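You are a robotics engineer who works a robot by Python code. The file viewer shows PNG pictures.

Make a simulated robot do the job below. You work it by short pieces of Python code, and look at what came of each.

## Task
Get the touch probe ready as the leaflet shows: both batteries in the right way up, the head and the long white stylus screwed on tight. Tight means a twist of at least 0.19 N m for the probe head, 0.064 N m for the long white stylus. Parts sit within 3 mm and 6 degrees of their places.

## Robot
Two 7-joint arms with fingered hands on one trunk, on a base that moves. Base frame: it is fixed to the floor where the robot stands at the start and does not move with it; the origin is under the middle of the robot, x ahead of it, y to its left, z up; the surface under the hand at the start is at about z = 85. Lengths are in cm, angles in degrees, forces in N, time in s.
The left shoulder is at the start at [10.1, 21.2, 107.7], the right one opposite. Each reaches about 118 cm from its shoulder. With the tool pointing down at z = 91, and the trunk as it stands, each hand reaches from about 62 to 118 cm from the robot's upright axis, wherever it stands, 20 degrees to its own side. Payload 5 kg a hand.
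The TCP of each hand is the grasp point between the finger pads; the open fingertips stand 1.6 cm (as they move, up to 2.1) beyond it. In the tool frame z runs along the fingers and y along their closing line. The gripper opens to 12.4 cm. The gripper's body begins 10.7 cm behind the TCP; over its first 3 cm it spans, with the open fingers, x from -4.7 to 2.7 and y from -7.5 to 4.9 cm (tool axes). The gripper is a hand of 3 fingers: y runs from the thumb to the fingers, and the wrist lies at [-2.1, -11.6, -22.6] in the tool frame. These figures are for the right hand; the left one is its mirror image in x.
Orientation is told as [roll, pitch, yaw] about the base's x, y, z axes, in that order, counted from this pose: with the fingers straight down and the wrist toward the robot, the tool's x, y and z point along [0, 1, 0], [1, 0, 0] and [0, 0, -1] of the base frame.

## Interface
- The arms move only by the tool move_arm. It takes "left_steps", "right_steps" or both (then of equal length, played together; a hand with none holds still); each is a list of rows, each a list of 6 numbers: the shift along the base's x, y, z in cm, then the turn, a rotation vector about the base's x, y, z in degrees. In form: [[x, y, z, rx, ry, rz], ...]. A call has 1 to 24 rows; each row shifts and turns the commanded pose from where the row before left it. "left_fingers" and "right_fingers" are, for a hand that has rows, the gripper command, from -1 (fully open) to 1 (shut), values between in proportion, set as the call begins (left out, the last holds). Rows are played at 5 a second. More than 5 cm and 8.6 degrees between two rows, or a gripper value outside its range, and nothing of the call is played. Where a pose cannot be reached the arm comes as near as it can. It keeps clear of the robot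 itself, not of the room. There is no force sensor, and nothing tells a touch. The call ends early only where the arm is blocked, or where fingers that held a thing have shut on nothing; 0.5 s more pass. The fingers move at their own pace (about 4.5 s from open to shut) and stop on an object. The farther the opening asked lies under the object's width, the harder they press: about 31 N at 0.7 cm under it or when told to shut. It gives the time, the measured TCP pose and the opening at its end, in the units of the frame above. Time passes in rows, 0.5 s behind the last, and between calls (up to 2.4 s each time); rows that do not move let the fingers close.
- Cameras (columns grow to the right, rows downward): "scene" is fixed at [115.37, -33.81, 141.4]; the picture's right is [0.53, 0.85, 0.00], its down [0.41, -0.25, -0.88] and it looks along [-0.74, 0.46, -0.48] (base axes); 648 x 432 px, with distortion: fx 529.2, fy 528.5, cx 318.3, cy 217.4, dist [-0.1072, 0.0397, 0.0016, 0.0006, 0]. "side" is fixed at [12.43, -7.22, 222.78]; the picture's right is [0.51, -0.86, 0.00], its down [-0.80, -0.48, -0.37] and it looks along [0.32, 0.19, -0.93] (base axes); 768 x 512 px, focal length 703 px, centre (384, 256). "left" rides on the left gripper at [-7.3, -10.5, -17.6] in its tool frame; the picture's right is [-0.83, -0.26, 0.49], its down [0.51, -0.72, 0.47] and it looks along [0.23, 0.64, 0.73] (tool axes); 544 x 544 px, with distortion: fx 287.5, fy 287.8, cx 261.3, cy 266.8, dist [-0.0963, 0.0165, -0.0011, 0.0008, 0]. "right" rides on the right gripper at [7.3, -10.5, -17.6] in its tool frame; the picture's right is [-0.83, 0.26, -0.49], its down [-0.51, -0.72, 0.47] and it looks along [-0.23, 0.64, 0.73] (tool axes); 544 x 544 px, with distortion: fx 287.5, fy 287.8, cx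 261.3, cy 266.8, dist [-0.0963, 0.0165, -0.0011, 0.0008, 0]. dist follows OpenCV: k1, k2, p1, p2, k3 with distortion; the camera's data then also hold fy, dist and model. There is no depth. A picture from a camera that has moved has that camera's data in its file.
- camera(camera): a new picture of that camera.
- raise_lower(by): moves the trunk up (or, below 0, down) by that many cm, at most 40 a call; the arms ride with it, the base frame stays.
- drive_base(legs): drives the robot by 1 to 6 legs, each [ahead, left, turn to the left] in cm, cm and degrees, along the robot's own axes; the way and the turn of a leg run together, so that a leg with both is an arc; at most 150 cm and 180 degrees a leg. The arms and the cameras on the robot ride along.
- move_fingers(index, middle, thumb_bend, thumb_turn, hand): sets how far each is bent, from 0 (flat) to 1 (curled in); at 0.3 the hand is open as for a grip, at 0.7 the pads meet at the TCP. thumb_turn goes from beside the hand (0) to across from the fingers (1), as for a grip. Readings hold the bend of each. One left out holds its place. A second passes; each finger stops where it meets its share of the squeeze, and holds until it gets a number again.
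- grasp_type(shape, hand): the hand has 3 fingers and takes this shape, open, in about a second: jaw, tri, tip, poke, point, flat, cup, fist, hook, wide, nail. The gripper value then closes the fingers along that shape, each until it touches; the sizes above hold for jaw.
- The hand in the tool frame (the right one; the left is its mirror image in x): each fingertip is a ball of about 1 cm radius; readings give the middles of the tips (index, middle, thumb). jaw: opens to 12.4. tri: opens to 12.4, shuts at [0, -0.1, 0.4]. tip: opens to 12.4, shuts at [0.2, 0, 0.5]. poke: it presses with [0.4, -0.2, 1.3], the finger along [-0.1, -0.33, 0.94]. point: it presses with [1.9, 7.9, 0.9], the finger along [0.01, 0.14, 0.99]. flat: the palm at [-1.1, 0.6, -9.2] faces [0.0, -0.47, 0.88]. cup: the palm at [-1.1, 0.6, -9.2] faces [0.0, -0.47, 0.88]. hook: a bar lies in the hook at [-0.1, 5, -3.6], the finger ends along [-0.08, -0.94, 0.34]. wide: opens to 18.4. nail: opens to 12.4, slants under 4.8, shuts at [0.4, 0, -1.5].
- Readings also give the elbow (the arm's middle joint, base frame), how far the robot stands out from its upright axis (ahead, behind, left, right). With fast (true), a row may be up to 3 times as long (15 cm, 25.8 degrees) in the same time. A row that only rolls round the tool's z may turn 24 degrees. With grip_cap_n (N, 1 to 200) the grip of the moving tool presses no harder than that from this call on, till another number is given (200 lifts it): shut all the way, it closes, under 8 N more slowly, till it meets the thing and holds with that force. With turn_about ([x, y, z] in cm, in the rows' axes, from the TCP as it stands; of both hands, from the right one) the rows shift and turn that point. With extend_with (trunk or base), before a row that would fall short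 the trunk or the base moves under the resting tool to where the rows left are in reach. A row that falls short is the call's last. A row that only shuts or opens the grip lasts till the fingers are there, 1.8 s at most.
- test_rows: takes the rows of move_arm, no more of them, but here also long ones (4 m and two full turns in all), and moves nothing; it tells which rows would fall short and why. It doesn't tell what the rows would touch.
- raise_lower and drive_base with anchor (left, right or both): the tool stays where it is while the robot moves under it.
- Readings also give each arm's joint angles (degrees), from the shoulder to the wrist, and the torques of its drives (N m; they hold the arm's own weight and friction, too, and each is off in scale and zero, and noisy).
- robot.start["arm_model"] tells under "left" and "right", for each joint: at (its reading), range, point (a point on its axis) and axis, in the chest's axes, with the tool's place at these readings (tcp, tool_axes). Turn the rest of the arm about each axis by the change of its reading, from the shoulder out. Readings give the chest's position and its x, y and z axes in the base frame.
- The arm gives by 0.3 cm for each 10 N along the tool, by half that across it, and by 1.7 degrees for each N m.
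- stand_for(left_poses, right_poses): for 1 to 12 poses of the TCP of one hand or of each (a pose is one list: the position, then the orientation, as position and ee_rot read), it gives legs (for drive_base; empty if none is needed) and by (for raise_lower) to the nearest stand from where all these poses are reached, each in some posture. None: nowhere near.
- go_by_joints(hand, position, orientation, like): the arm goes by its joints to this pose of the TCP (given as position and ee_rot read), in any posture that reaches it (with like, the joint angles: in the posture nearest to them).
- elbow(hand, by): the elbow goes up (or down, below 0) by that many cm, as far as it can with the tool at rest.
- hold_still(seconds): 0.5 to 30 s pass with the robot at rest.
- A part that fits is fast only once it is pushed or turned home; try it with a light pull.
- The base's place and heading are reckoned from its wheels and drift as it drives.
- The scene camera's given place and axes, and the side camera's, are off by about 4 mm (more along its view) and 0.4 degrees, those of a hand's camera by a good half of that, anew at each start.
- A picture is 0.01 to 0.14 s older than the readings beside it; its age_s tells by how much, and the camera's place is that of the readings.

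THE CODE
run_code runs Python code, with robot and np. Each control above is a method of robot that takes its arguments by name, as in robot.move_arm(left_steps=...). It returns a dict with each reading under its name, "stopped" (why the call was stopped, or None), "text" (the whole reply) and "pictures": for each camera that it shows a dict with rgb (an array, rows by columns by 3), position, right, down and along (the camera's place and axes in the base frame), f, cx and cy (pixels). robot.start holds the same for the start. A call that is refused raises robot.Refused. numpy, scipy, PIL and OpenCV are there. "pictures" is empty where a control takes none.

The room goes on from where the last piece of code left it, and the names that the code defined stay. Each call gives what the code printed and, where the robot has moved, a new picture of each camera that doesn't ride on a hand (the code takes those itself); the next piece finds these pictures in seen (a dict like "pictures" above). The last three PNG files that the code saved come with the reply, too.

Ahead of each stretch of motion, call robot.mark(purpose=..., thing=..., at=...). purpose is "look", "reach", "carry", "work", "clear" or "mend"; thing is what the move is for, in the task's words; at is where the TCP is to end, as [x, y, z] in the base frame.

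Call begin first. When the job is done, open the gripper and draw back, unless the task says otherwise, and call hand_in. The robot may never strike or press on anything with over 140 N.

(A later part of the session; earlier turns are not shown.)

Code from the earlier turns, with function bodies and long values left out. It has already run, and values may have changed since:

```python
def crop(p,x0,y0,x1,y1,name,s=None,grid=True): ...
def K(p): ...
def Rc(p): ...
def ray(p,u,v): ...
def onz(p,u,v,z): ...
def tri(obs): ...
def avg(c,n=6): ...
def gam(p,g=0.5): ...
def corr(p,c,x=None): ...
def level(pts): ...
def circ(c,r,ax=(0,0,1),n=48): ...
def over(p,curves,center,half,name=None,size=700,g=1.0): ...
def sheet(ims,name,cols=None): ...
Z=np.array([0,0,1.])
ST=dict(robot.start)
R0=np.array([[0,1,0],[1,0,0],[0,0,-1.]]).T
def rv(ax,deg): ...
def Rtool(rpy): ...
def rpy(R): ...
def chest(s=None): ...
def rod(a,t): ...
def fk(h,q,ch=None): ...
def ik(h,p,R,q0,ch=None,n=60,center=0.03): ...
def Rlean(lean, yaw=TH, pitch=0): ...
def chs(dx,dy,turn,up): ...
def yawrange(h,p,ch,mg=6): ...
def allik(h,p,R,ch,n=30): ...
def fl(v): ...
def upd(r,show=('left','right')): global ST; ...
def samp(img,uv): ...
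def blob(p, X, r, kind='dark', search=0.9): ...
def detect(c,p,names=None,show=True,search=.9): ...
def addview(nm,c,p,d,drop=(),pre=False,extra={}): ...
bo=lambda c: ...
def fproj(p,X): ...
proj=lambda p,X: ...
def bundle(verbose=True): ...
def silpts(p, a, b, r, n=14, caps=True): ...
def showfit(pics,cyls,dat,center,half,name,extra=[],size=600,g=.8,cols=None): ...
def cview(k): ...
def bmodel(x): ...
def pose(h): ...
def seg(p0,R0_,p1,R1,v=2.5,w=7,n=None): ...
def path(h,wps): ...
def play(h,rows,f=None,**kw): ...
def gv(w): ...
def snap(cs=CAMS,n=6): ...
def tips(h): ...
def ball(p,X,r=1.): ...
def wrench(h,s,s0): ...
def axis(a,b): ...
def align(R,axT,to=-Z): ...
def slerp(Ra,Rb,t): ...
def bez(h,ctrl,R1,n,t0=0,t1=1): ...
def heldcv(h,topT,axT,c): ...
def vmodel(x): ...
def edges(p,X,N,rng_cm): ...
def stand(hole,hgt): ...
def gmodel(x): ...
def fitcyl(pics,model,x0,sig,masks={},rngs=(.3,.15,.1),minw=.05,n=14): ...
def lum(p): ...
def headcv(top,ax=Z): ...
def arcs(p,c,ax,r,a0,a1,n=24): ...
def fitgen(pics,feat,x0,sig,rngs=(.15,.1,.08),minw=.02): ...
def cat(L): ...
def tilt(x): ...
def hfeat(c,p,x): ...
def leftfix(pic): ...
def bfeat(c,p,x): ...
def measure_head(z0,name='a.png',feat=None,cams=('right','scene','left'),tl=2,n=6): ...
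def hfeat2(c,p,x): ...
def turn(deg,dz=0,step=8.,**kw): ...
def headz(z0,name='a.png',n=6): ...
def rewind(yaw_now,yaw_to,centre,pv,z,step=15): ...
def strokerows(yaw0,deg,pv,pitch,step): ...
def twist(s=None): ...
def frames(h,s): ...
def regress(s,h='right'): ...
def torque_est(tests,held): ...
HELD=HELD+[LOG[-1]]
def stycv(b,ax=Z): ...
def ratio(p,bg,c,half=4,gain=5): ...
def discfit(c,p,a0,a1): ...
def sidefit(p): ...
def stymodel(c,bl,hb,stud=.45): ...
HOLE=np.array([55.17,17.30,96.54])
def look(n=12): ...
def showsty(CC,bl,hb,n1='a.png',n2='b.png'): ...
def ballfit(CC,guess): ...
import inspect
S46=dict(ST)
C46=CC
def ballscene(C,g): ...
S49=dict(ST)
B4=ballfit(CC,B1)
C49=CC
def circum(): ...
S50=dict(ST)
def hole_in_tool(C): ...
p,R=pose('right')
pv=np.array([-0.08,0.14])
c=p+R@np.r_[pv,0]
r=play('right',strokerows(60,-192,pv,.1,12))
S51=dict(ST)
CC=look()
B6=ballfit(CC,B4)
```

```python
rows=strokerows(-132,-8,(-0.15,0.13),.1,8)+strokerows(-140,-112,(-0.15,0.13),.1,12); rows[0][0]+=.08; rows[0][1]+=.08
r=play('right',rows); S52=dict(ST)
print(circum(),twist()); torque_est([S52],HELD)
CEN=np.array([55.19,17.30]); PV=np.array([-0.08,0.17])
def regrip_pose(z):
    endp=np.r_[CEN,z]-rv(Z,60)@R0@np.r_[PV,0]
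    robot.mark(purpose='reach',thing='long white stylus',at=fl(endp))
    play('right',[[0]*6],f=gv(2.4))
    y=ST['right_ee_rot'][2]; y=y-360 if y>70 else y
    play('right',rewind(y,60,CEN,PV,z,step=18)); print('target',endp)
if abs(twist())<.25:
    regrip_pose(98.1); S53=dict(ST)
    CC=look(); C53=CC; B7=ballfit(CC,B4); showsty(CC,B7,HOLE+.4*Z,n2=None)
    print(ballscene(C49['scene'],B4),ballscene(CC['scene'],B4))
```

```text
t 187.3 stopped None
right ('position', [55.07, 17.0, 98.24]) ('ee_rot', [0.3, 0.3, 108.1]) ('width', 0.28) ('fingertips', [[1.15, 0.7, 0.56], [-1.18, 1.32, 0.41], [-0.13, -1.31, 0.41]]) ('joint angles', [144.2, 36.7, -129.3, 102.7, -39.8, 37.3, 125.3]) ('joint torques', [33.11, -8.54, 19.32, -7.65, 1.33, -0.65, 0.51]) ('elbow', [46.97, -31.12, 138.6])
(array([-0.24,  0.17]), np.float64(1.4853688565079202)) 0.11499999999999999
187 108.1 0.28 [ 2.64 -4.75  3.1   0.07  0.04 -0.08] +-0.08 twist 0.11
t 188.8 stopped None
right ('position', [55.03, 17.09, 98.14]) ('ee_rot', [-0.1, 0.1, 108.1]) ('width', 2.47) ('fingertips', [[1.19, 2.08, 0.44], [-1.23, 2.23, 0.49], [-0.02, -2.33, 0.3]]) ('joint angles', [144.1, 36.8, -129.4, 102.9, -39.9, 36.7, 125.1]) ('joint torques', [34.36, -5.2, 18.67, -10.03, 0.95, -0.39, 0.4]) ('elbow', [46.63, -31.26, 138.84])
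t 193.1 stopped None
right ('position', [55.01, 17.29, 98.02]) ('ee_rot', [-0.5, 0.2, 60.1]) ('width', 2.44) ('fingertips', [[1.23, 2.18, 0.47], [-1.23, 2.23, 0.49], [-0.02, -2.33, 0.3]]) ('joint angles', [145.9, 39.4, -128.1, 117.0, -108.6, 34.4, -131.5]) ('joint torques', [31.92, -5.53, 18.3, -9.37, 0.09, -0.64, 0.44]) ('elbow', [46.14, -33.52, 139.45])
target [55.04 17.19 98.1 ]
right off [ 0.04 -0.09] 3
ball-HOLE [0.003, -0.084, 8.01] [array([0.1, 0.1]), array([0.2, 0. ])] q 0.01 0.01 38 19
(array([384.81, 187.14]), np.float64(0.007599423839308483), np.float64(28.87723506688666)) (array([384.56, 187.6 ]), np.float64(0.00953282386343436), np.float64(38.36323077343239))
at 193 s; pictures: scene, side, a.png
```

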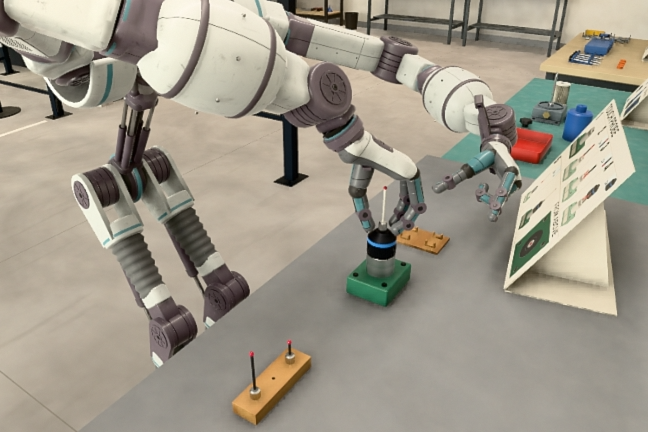

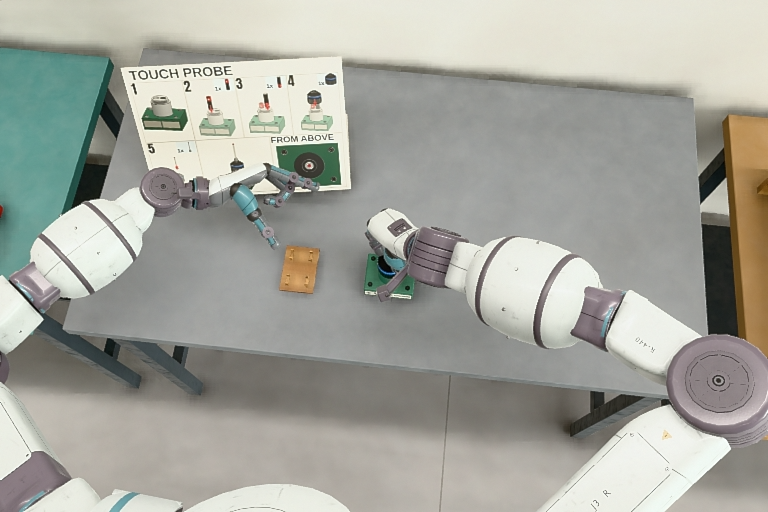

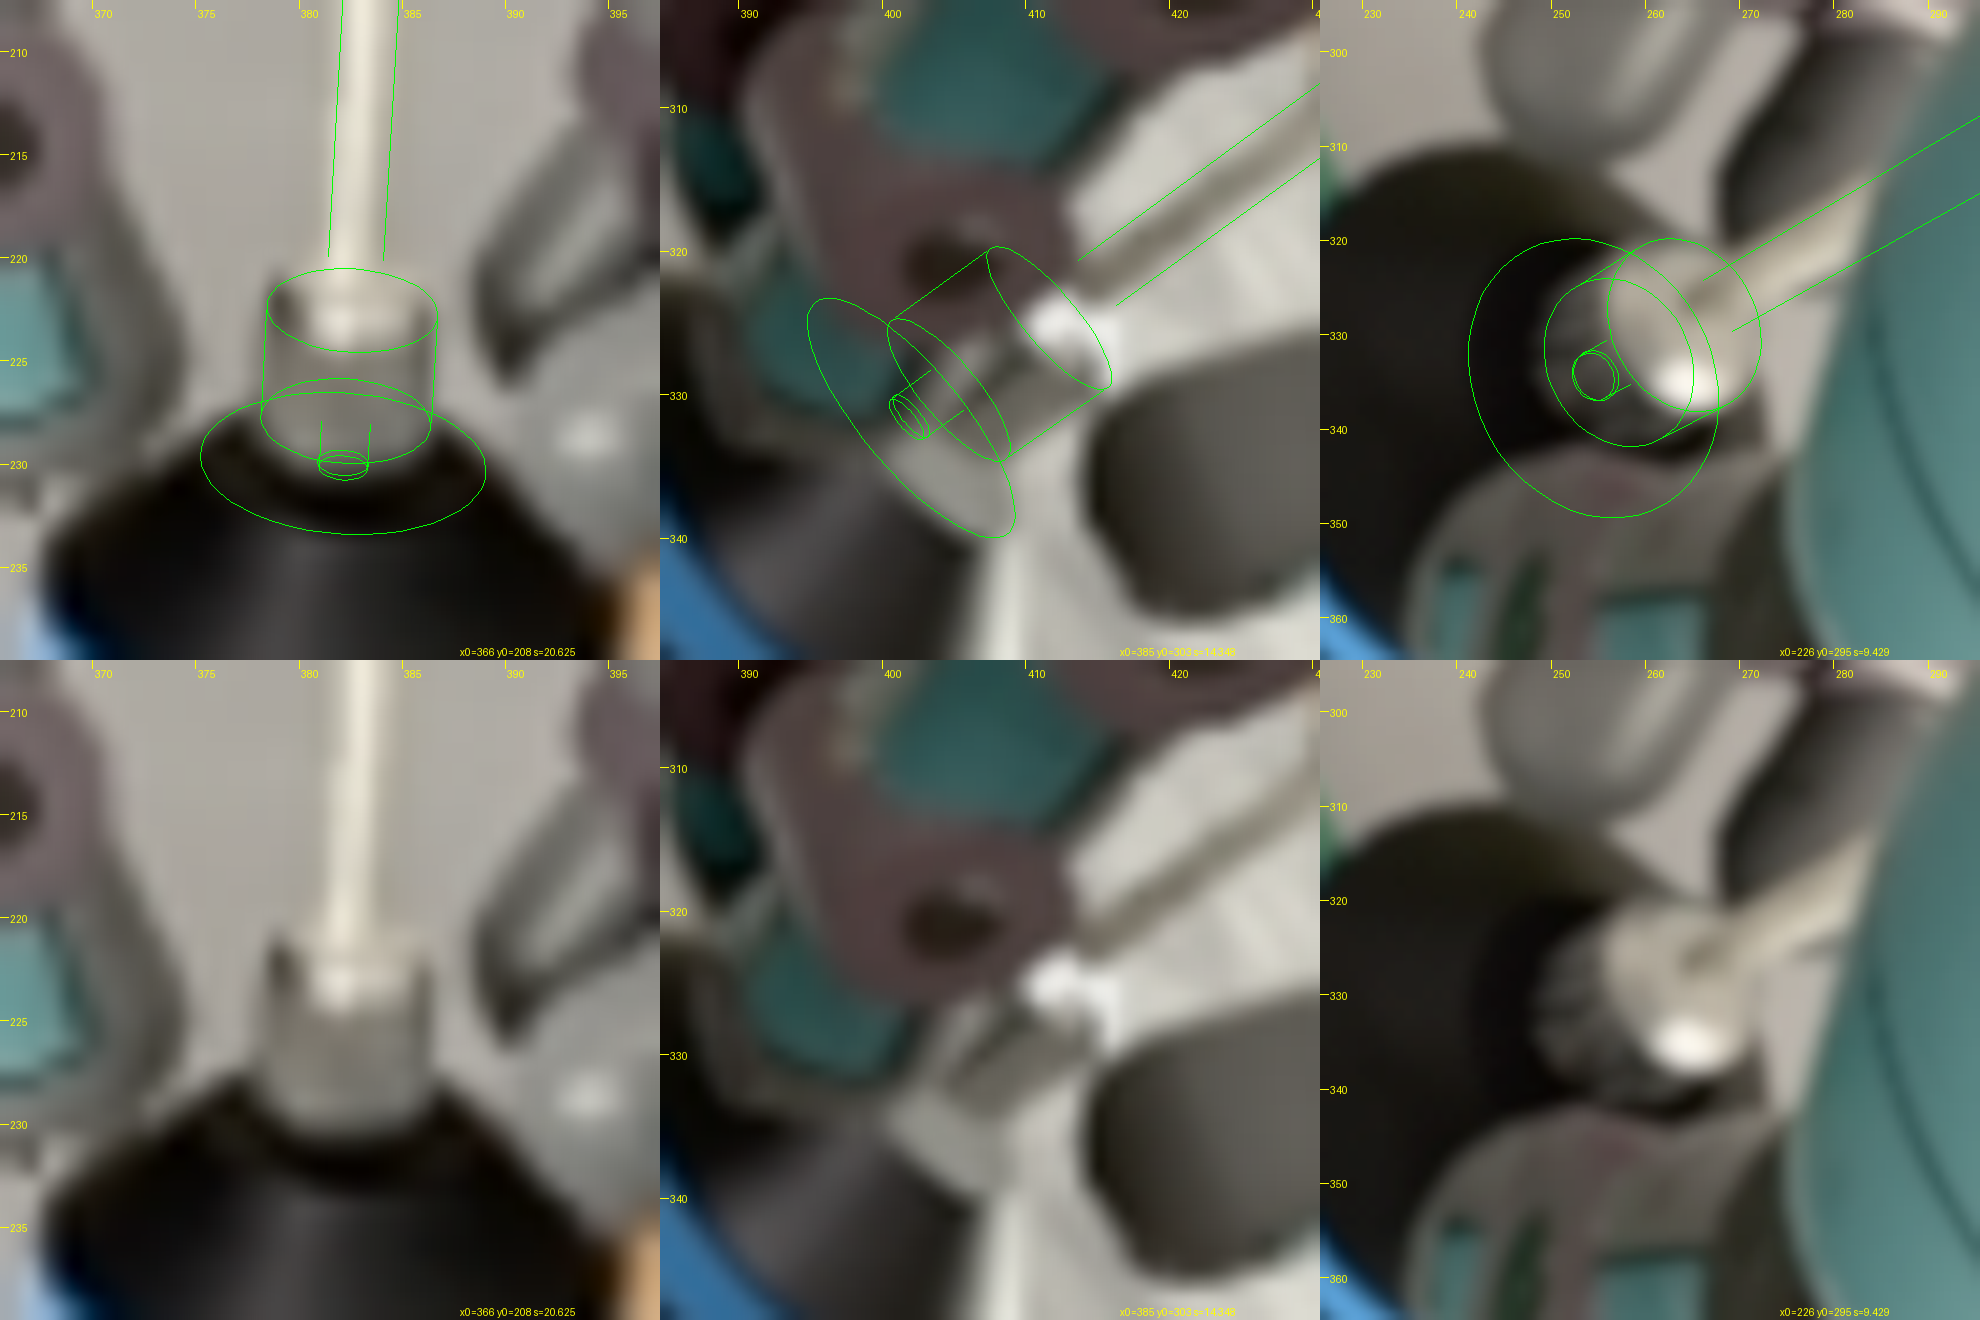

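```python
LOG=[]
def cycle(z_next,cap=8):
    global CC
    p,R=pose('right'); pv=(R.T@(np.r_[CEN,p[2]]-p))[:2]; pv=.6*pv+.4*np.array([-.12,.15]); print('pv',pv)
    robot.mark(purpose='work',thing='long white stylus',at=fl(np.r_[CEN,p[2]-.06]-rv(Z,-252)@R0@np.r_[pv,0]))
    play('right',[[0]*6],f=1,grip_cap_n=cap); Sg=dict(ST); cc=circum(); print('grip',cc,twist())
    if cc[1]>1.68: print('GRIP?'); return False
    r=play('right',strokerows(60,-312,pv,.07,13)); Se=dict(ST); print('end',circum(),twist()); torque_est([Sg,Se],HELD)
    if r['stopped'] or twist()>.24: LOG.append((Sg,Se,None,None)); print('LOAD'); return False
    regrip_pose(z_next); CC=look(); B=ballfit(CC,B7); print(ballscene(CC['scene'],B7)); LOG.append((Sg,Se,dict(ST),CC))
    return True
PV=np.array([-0.06,0.24])
if cycle(98.1): cycle(98.08)
CC=look(); B8=ballfit(CC,B7); showsty(CC,B8,HOLE+(B8[2]-HOLE[2]-7.68)*Z,n2=None)
```

```text
pv [-0.14  0.12]
t 194.4 stopped None
right ('position', [55.08, 17.31, 98.07]) ('ee_rot', [-0.3, -0.1, 59.9]) ('width', 0.74) ('fingertips', [[1.25, 0.93, 0.51], [-1.24, 1.46, 0.42], [-0.02, -1.55, 0.3]]) ('joint angles', [145.9, 39.6, -128.1, 117.1, -108.8, 34.2, -131.3]) ('joint torques', [30.19, -5.61, 16.05, -7.24, 0.41, -0.15, 0.49]) ('elbow', [46.15, -33.56, 139.47])
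grip (array([-0.22,  0.12]), np.float64(1.6820030392853877)) 0.025000000000000005
GRIP?
right off [ 0.02 -0.07] 4
ball-HOLE [0.04, -0.096, 8.0] [array([0.1, 0.1]), array([0.3, 0. ])] q 0.008 0.015 39 17
at 194 s; pictures: scene, side, a.png
```

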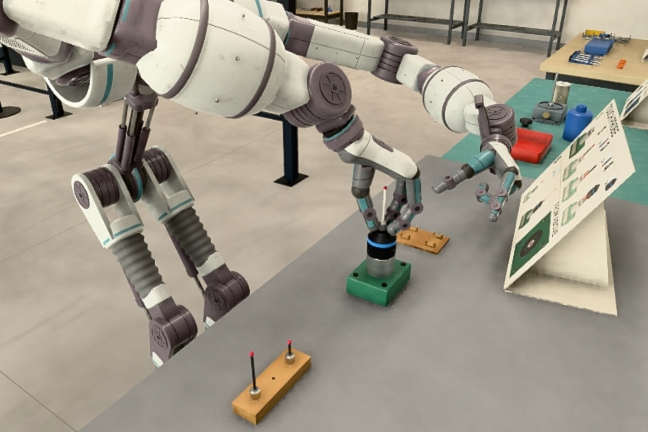

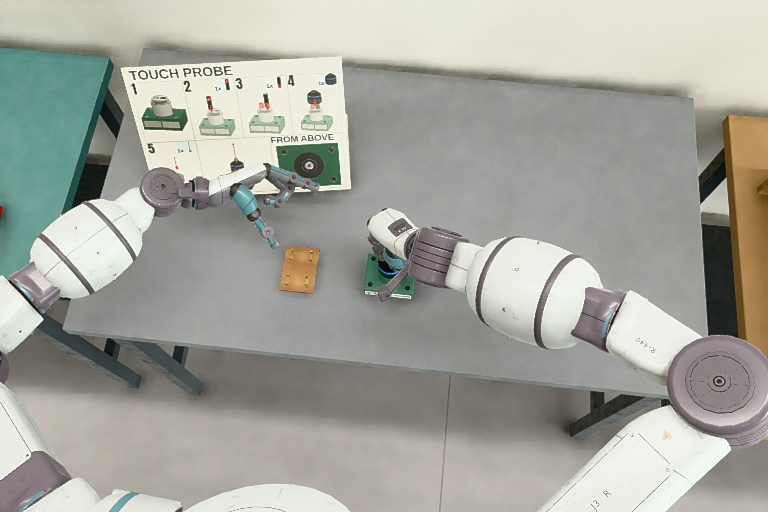

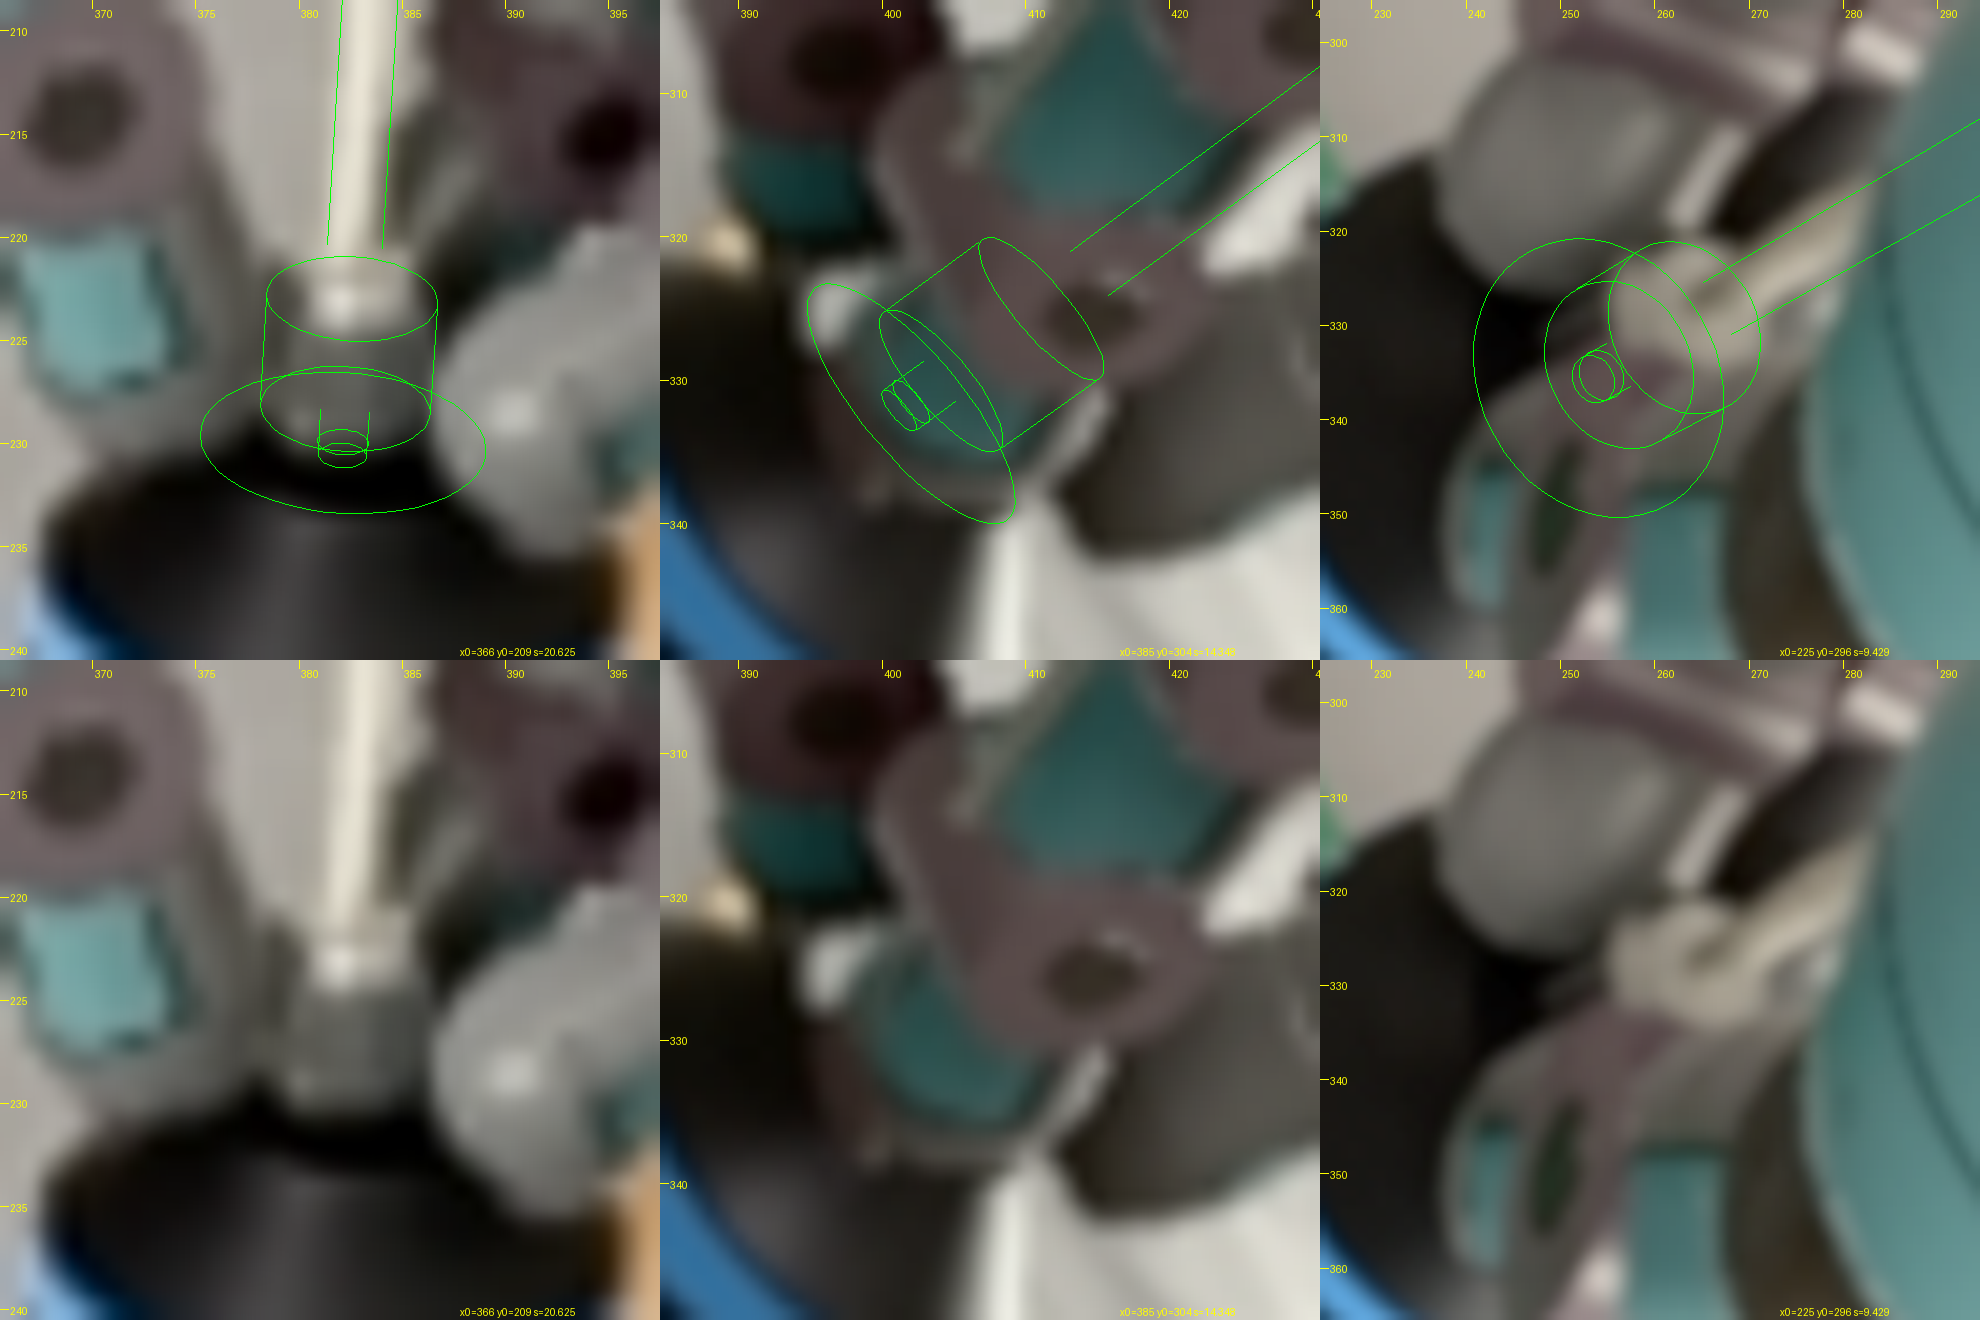

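```python
def cycle(z_next,cap=8,grip=True):
    global CC
    p,R=pose('right'); pv=(R.T@(np.r_[CEN,p[2]]-p))[:2]; pv=.6*pv+.4*np.array([-.15,.15]); print('pv',pv)
    robot.mark(purpose='work',thing='long white stylus',at=fl(np.r_[CEN,p[2]-.06]-rv(Z,-252)@R0@np.r_[pv,0]))
    if grip: play('right',[[0]*6],f=1,grip_cap_n=cap)
    Sg=dict(ST); cc=circum(); print('grip',cc,twist())
    if cc[1]>1.85: print('GRIP?'); return False
    r=play('right',strokerows(60,-312,pv,.07,13)); Se=dict(ST); print('end',circum(),twist()); torque_est([Sg,Se],HELD)
    if r['stopped'] or twist()>.24: LOG.append((Sg,Se,None,None)); print('LOAD'); return False
    regrip_pose(z_next); CC=look(); B=ballfit(CC,B7); print(ballscene(CC['scene'],B7)); LOG.append((Sg,Se,dict(ST),CC))
    return True
if cycle(98.08,grip=False): cycle(98.05)
CC=look(); B8=ballfit(CC,B7); showsty(CC,B8,HOLE+(B8[2]-HOLE[2]-7.68)*Z,n2=None)
```

```text
pv [-0.12  0.09]
grip (array([-0.22,  0.12]), np.float64(1.6820030392853877)) 0.025000000000000005
t 199.7 stopped None
right ('position', [54.99, 17.06, 98.14]) ('ee_rot', [0.3, -0.2, 108.1]) ('width', 0.68) ('fingertips', [[1.2, 0.74, 0.37], [-1.24, 1.46, 0.42], [-0.02, -1.55, 0.3]]) ('joint angles', [143.8, 36.8, -129.2, 102.6, -39.3, 36.9, 124.8]) ('joint torques', [31.85, -4.53, 14.95, -10.32, 0.21, 0.0, 0.24]) ('elbow', [46.99, -31.16, 138.53])
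end (array([-0.32,  0.08]), np.float64(1.6578189248081325)) -1.734723475976807e-17
194 59.9 0.74 [ 1.81  1.68  3.33 -0.02  0.04  0.09] +-0.07 twist 0.03
200 108.1 0.68 [-1.76  1.47  5.65 -0.04 -0.05 -0.07] +-0.08 twist -0.00
t 200.6 stopped None
right ('position', [55.08, 17.08, 98.02]) ('ee_rot', [0.1, -0.1, 108.1]) ('width', 2.57) ('fingertips', [[1.18, 2.2, 0.54], [-1.14, 2.24, 0.39], [0.0, -2.26, 0.34]]) ('joint angles', [143.8, 36.9, -129.3, 102.8, -39.6, 36.8, 124.8]) ('joint torques', [34.69, -6.34, 18.26, -9.92, 0.82, -0.42, 0.47]) ('elbow', [46.99, -31.16, 138.53])
t 204.9 stopped None
right ('position', [55.06, 17.13, 98.36]) ('ee_rot', [-0.3, 0.3, 60.3]) ('width', 2.63) ('fingertips', [[1.18, 2.2, 0.54], [-1.14, 2.24, 0.39], [0.0, -2.28, 0.29]]) ('joint angles', [146.1, 39.7, -128.2, 117.1, -108.0, 34.3, -131.9]) ('joint torques', [31.99, -5.79, 18.45, -9.59, 0.06, -0.65, 0.45]) ('elbow', [45.98, -33.34, 139.63])
target [55.02 17.12 98.08]
right off [0.18 0.04] 3
ball-HOLE [-0.005, -0.021, 7.95] [array([-0., -0.]), array([-0., -0.])] q 0.008 0.005 32 24
(array([384.88, 187.91]), np.float64(0.007916328650237451), np.float64(32.435980157711946))
pv [-0.08  0.19]
t 206.8 stopped None
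right ('position', [54.94, 17.13, 98.22]) ('ee_rot', [0.1, 0.2, 60.0]) ('width', 0.83) ('fingertips', [[1.26, 0.89, 0.54], [-1.19, 1.57, 0.38], [0.03, -1.39, 0.32]]) ('joint angles', [146.1, 39.7, -128.2, 117.2, -108.0, 34.1, -131.7]) ('joint torques', [31.77, -5.36, 18.4, -9.63, -0.02, -0.55, 0.44]) ('elbow', [46.04, -34.08, 139.41])
grip (array([-0.24,  0.23]), np.float64(1.6417945824503521)) 0.005000000000000032
t 212.1 stopped None
right ('position', [55.16, 16.88, 98.13]) ('ee_rot', [0.1, 0.1, 107.3]) ('width', 0.5) ('fingertips', [[1.18, 0.59, 0.41], [-1.31, 1.15, 0.44], [-0.23, -1.18, 0.29]]) ('joint angles', [143.6, 37.3, -128.6, 102.9, -41.2, 37.1, 126.8]) ('joint torques', [33.34, -7.26, 19.43, -9.3, 0.96, -0.98, 0.38]) ('elbow', [47.19, -31.52, 138.44])
end (array([-0.21,  0.25]), np.float64(1.4270335575216981)) 0.16499999999999995
207 60.0 0.83 [-0.9  -0.25  0.97 -0.   -0.02  0.01] +-0.07 twist 0.01
212 107.3 0.5 [ 0.04 -4.25  2.8   0.03  0.   -0.09] +-0.08 twist 0.16
t 213.7 stopped None
right ('position', [55.1, 17.11, 98.16]) ('ee_rot', [-0.2, 0.0, 107.6]) ('width', 2.52) ('fingertips', [[1.24, 2.2, 0.44], [-1.21, 2.19, 0.45], [0.08, -2.31, 0.34]]) ('joint angles', [143.6, 37.3, -128.5, 103.0, -41.3, 36.8, 126.4]) ('joint torques', [34.8, -5.21, 18.95, -9.76, 0.89, -0.41, 0.44]) ('elbow', [47.25, -31.42, 138.37])
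t 217.9 stopped None
right ('position', [55.14, 17.1, 97.98]) ('ee_rot', [0.0, 0.2, 60.3]) ('width', 2.47) ('fingertips', [[1.2, 2.12, 0.51], [-1.21, 2.19, 0.45], [0.08, -2.31, 0.34]]) ('joint angles', [145.3, 40.0, -127.6, 116.9, -108.0, 34.3, -132.5]) ('joint torques', [32.38, -5.65, 18.92, -9.33, 0.06, -0.66, 0.47]) ('elbow', [46.03, -33.99, 139.24])
target [55.02 17.12 98.05]
right off [ 0.02 -0.01] 3
ball-HOLE [-0.051, -0.044, 7.903] [array([0., 0.]), array([0., 0.])] q 0.007 0.006 36 19
(array([384.56, 188.07]), np.float64(0.006637340526675348), np.float64(36.24814787614995))
right off [ 0.02 -0.01] 3
ball-HOLE [-0.056, -0.044, 7.901] [array([0., 0.]), array([0.1, 0. ])] q 0.006 0.006 36 18
at 218 s; pictures: scene, side, a.png
```

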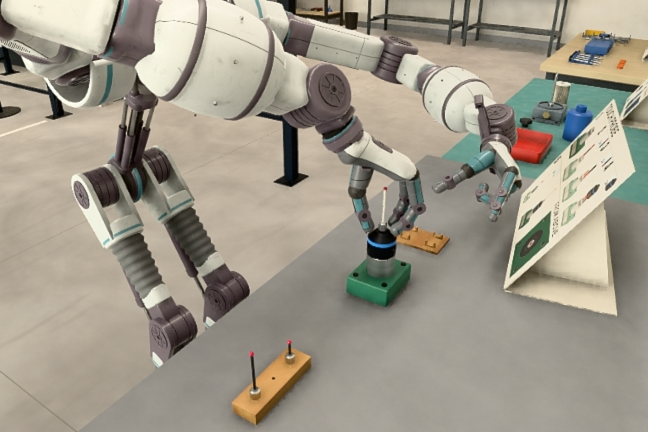

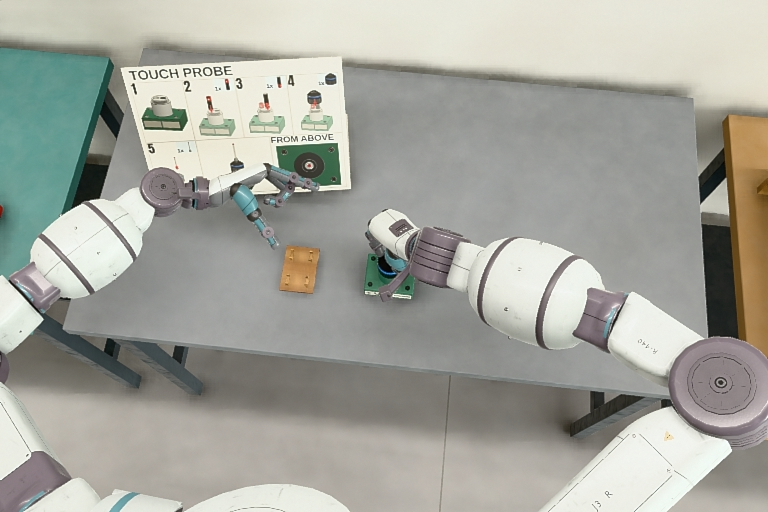

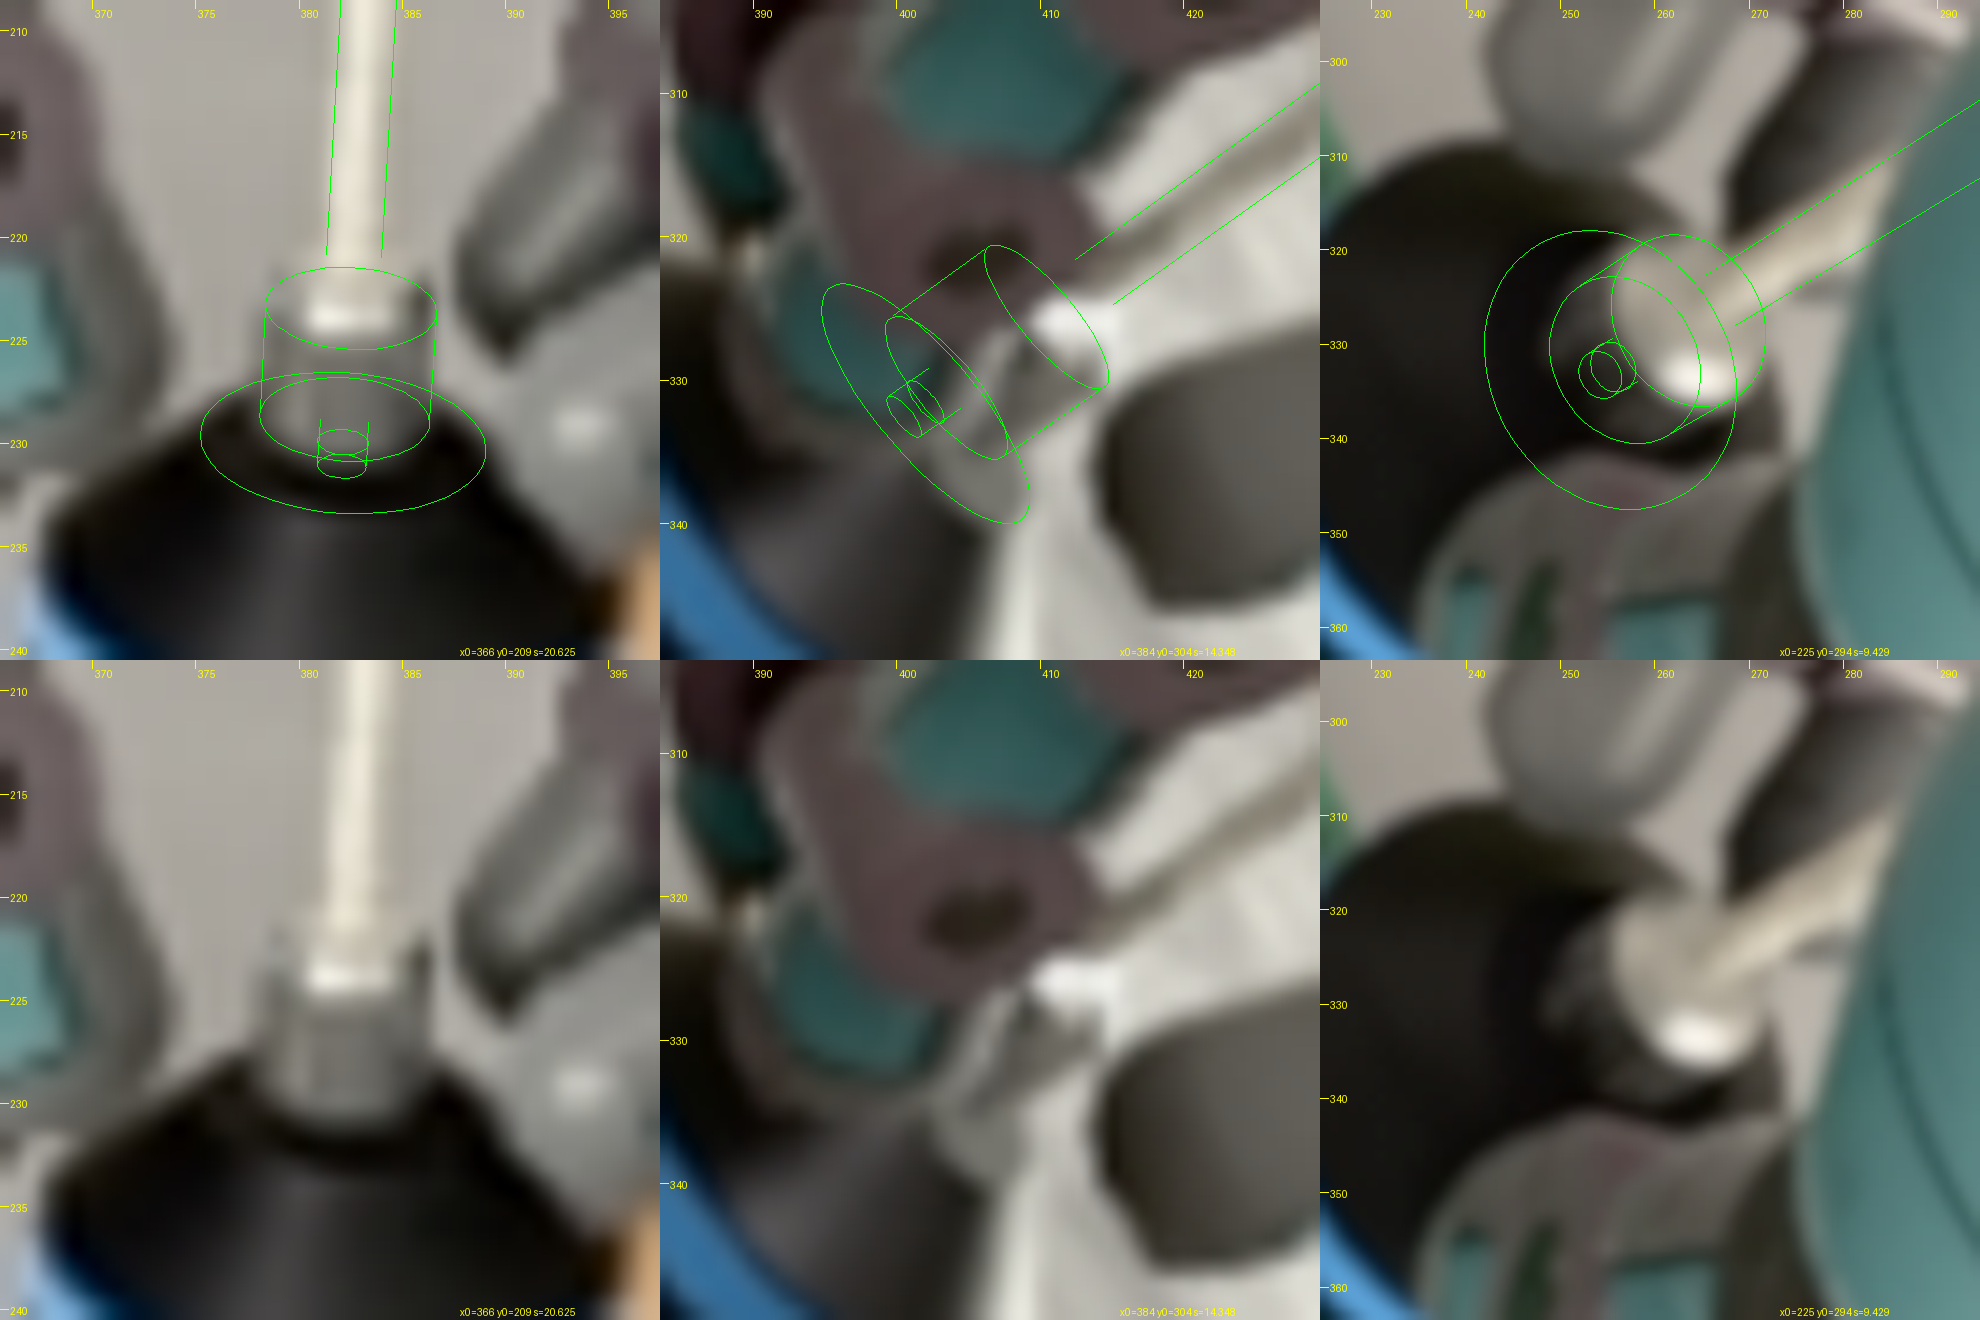

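```python
import cv2
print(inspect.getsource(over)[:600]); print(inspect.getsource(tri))
def shift2(A,B,c,r):
    a=cv2.GaussianBlur(np.float32(A['rgb']).mean(2),(0,0),.8); b=cv2.GaussianBlur(np.float32(B['rgb']).mean(2),(0,0),.8)
    x,y=int(c[0]),int(c[1]); T=a[y-r:y+r+1,x-r:x+r+1]
    W=np.array([[1,0,x-r],[0,1,y-r]],np.float32)
    cc,W=cv2.findTransformECC(T,b,W,cv2.MOTION_TRANSLATION,(3,100,1e-5),None,1)
    return np.array([W[0,2]-(x-r),W[1,2]-(y-r)]),cc
Ls=[C49,C53,LOG[0][3],LOG[1][3]]
for C in Ls[1:]:
    print(shift2(C49['left'],C['left'],(402,316),8),shift2(C49['scene'],C['scene'],(364,214),9),shift2(C49['scene'],C['scene'],(402,218),9))
```

```text
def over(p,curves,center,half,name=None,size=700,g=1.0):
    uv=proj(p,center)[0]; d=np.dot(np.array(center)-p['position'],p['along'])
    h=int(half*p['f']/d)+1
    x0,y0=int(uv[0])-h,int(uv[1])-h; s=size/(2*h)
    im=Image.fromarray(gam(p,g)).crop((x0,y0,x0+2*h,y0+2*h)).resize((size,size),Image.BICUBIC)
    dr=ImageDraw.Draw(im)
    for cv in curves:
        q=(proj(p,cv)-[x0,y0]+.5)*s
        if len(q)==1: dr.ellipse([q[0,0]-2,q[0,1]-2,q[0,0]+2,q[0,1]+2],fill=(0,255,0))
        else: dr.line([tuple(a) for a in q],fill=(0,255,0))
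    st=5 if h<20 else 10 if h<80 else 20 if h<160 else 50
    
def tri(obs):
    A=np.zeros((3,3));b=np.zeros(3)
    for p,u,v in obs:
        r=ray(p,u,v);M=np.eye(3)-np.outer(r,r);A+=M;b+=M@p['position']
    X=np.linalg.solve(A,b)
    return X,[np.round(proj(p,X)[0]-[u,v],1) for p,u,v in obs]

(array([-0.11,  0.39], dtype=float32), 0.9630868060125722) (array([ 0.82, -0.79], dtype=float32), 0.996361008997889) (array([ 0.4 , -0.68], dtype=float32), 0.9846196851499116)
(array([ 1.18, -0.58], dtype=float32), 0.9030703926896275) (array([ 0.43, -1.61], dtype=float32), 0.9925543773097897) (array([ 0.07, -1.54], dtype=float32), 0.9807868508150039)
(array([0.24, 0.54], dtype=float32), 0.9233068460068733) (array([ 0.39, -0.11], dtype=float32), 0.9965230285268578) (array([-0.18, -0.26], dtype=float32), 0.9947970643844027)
at 218 s; pictures: none, as the robot has not moved
```

```python
def stroke(dz=0,cap=10,parts=(104,104,104),yaw=60,grip=True,lim=.27,step=13):
    p,R=pose('right'); pv=np.array([-.13,.18])
    robot.mark(purpose='work',thing='long white stylus',at=fl(np.r_[CEN,p[2]+dz]-rv(Z,yaw-sum(parts))@R0@np.r_[pv,0]))
    if grip:
        play('right',[[0,0,dz,0,0,0]]+[[0]*6]*3 if dz else [[0]*6],f=1,grip_cap_n=cap)
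        cc=circum(); print('grip',cc,twist()); SS.append(dict(ST))
        if cc[1]>1.9: print('GRIP?'); return False
    for a in parts:
        r=play('right',strokerows(yaw,-a,pv,.07,step)); yaw-=a; SS.append(dict(ST)); print('  ->',yaw,circum(),'twist %.2f'%twist()); torque_est([SS[-1]],HELD)
        if r['stopped'] or twist()>lim: print('LOAD'); return False
    return True
SS=[]
if stroke(dz=.15):
    regrip_pose(98.17); CC=look(); LOG.append((None,None,dict(ST),CC))
else: CC=look()
B9=ballfit(CC,B8); showsty(CC,B9,HOLE+(B9[2]-HOLE[2]-7.68)*Z,n2=None)
```

```text
t 219.2 stopped None
right ('position', [54.99, 17.2, 98.1]) ('ee_rot', [0.3, 0.0, 60.1]) ('width', 0.7) ('fingertips', [[1.32, 0.84, 0.54], [-1.15, 1.52, 0.54], [0.01, -1.68, 0.34]]) ('joint angles', [144.3, 40.8, -125.9, 117.0, -107.7, 35.5, -133.2]) ('joint torques', [31.61, -6.49, 18.15, -9.09, 0.2, -0.49, 0.37]) ('elbow', [46.31, -34.08, 138.32])
grip (array([-0.23,  0.04]), np.float64(1.7403870946590816)) 0.07500000000000008
t 221.3 stopped None
right ('position', [55.17, 17.48, 98.16]) ('ee_rot', [0.1, 0.2, -44.1]) ('width', 0.41) ('fingertips', [[1.15, 0.68, 0.41], [-1.24, 1.26, 0.45], [-0.1, -1.33, 0.33]]) ('joint angles', [137.7, 20.7, -116.3, 107.4, -97.6, 97.6, -33.0]) ('joint torques', [34.35, 3.16, 14.95, -8.54, -0.19, 1.13, 0.37]) ('elbow', [48.96, -17.01, 137.39])
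  -> -44 (array([-0.24,  0.15]), np.float64(1.4897171498937611)) twist 0.05
221 -44.1 0.41 [-1.89  3.36  3.94 -0.17 -0.07 -0.12] +-0.07 twist 0.05
t 223.3 stopped None
right ('position', [55.55, 17.24, 98.11]) ('ee_rot', [0.4, 0.0, -148.0]) ('width', 0.42) ('fingertips', [[1.17, 0.58, 0.39], [-1.24, 1.26, 0.45], [-0.16, -1.18, 0.34]]) ('joint angles', [132.9, 18.1, -117.2, 79.3, -46.5, 99.7, 41.1]) ('joint torques', [38.14, -0.23, 16.66, -8.82, 1.19, 1.18, 0.42]) ('elbow', [49.81, -14.52, 133.51])
  -> -148 (array([-0.22,  0.25]), np.float64(1.4321868084746305)) twist 0.12
223 -148.0 0.42 [ 2.09  1.24  1.62 -0.07 -0.07  0.02] +-0.06 twist 0.12
t 225.3 stopped None
right ('position', [55.29, 16.98, 98.23]) ('ee_rot', [0.3, 0.1, 108.0]) ('width', 0.44) ('fingertips', [[1.17, 0.58, 0.39], [-1.2, 1.36, 0.46], [-0.21, -1.2, 0.26]]) ('joint angles', [144.2, 36.9, -129.3, 102.6, -39.4, 37.3, 124.9]) ('joint torques', [34.67, -5.27, 18.3, -11.2, 0.62, -0.73, 0.29]) ('elbow', [47.17, -31.24, 138.91])
  -> -252 (array([-0.25,  0.26]), np.float64(1.4565057839878204)) twist 0.19
225 108.0 0.44 [-2.15 -1.    1.22 -0.01 -0.05 -0.08] +-0.08 twist 0.19
t 226.9 stopped None
right ('position', [55.13, 16.84, 98.13]) ('ee_rot', [0.0, 0.0, 108.1]) ('width', 2.28) ('fingertips', [[1.21, 2.14, 0.49], [-1.17, 2.16, 0.58], [-0.06, -2.36, 0.38]]) ('joint angles', [144.2, 37.0, -129.4, 102.8, -39.6, 37.0, 124.7]) ('joint torques', [34.83, -5.99, 18.8, -9.85, 0.88, -0.34, 0.46]) ('elbow', [46.85, -31.43, 138.9])
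t 231.2 stopped None
right ('position', [55.11, 17.2, 98.2]) ('ee_rot', [-0.5, 0.2, 60.2]) ('width', 2.26) ('fingertips', [[1.21, 2.17, 0.53], [-1.17, 2.16, 0.58], [-0.06, -2.36, 0.38]]) ('joint angles', [145.9, 39.7, -127.9, 117.0, -107.9, 34.5, -132.2]) ('joint torques', [31.93, -5.69, 18.43, -9.68, 0.12, -0.66, 0.53]) ('elbow', [46.34, -33.68, 139.76])
target [55.02 17.12 98.17]
right off [-0.03 -0.11] 3
ball-HOLE [-0.058, -0.024, 7.816] [array([0.1, 0.1]), array([0.2, 0. ])] q 0.009 0.009 41 11
at 231 s; pictures: scene, side, a.png
```

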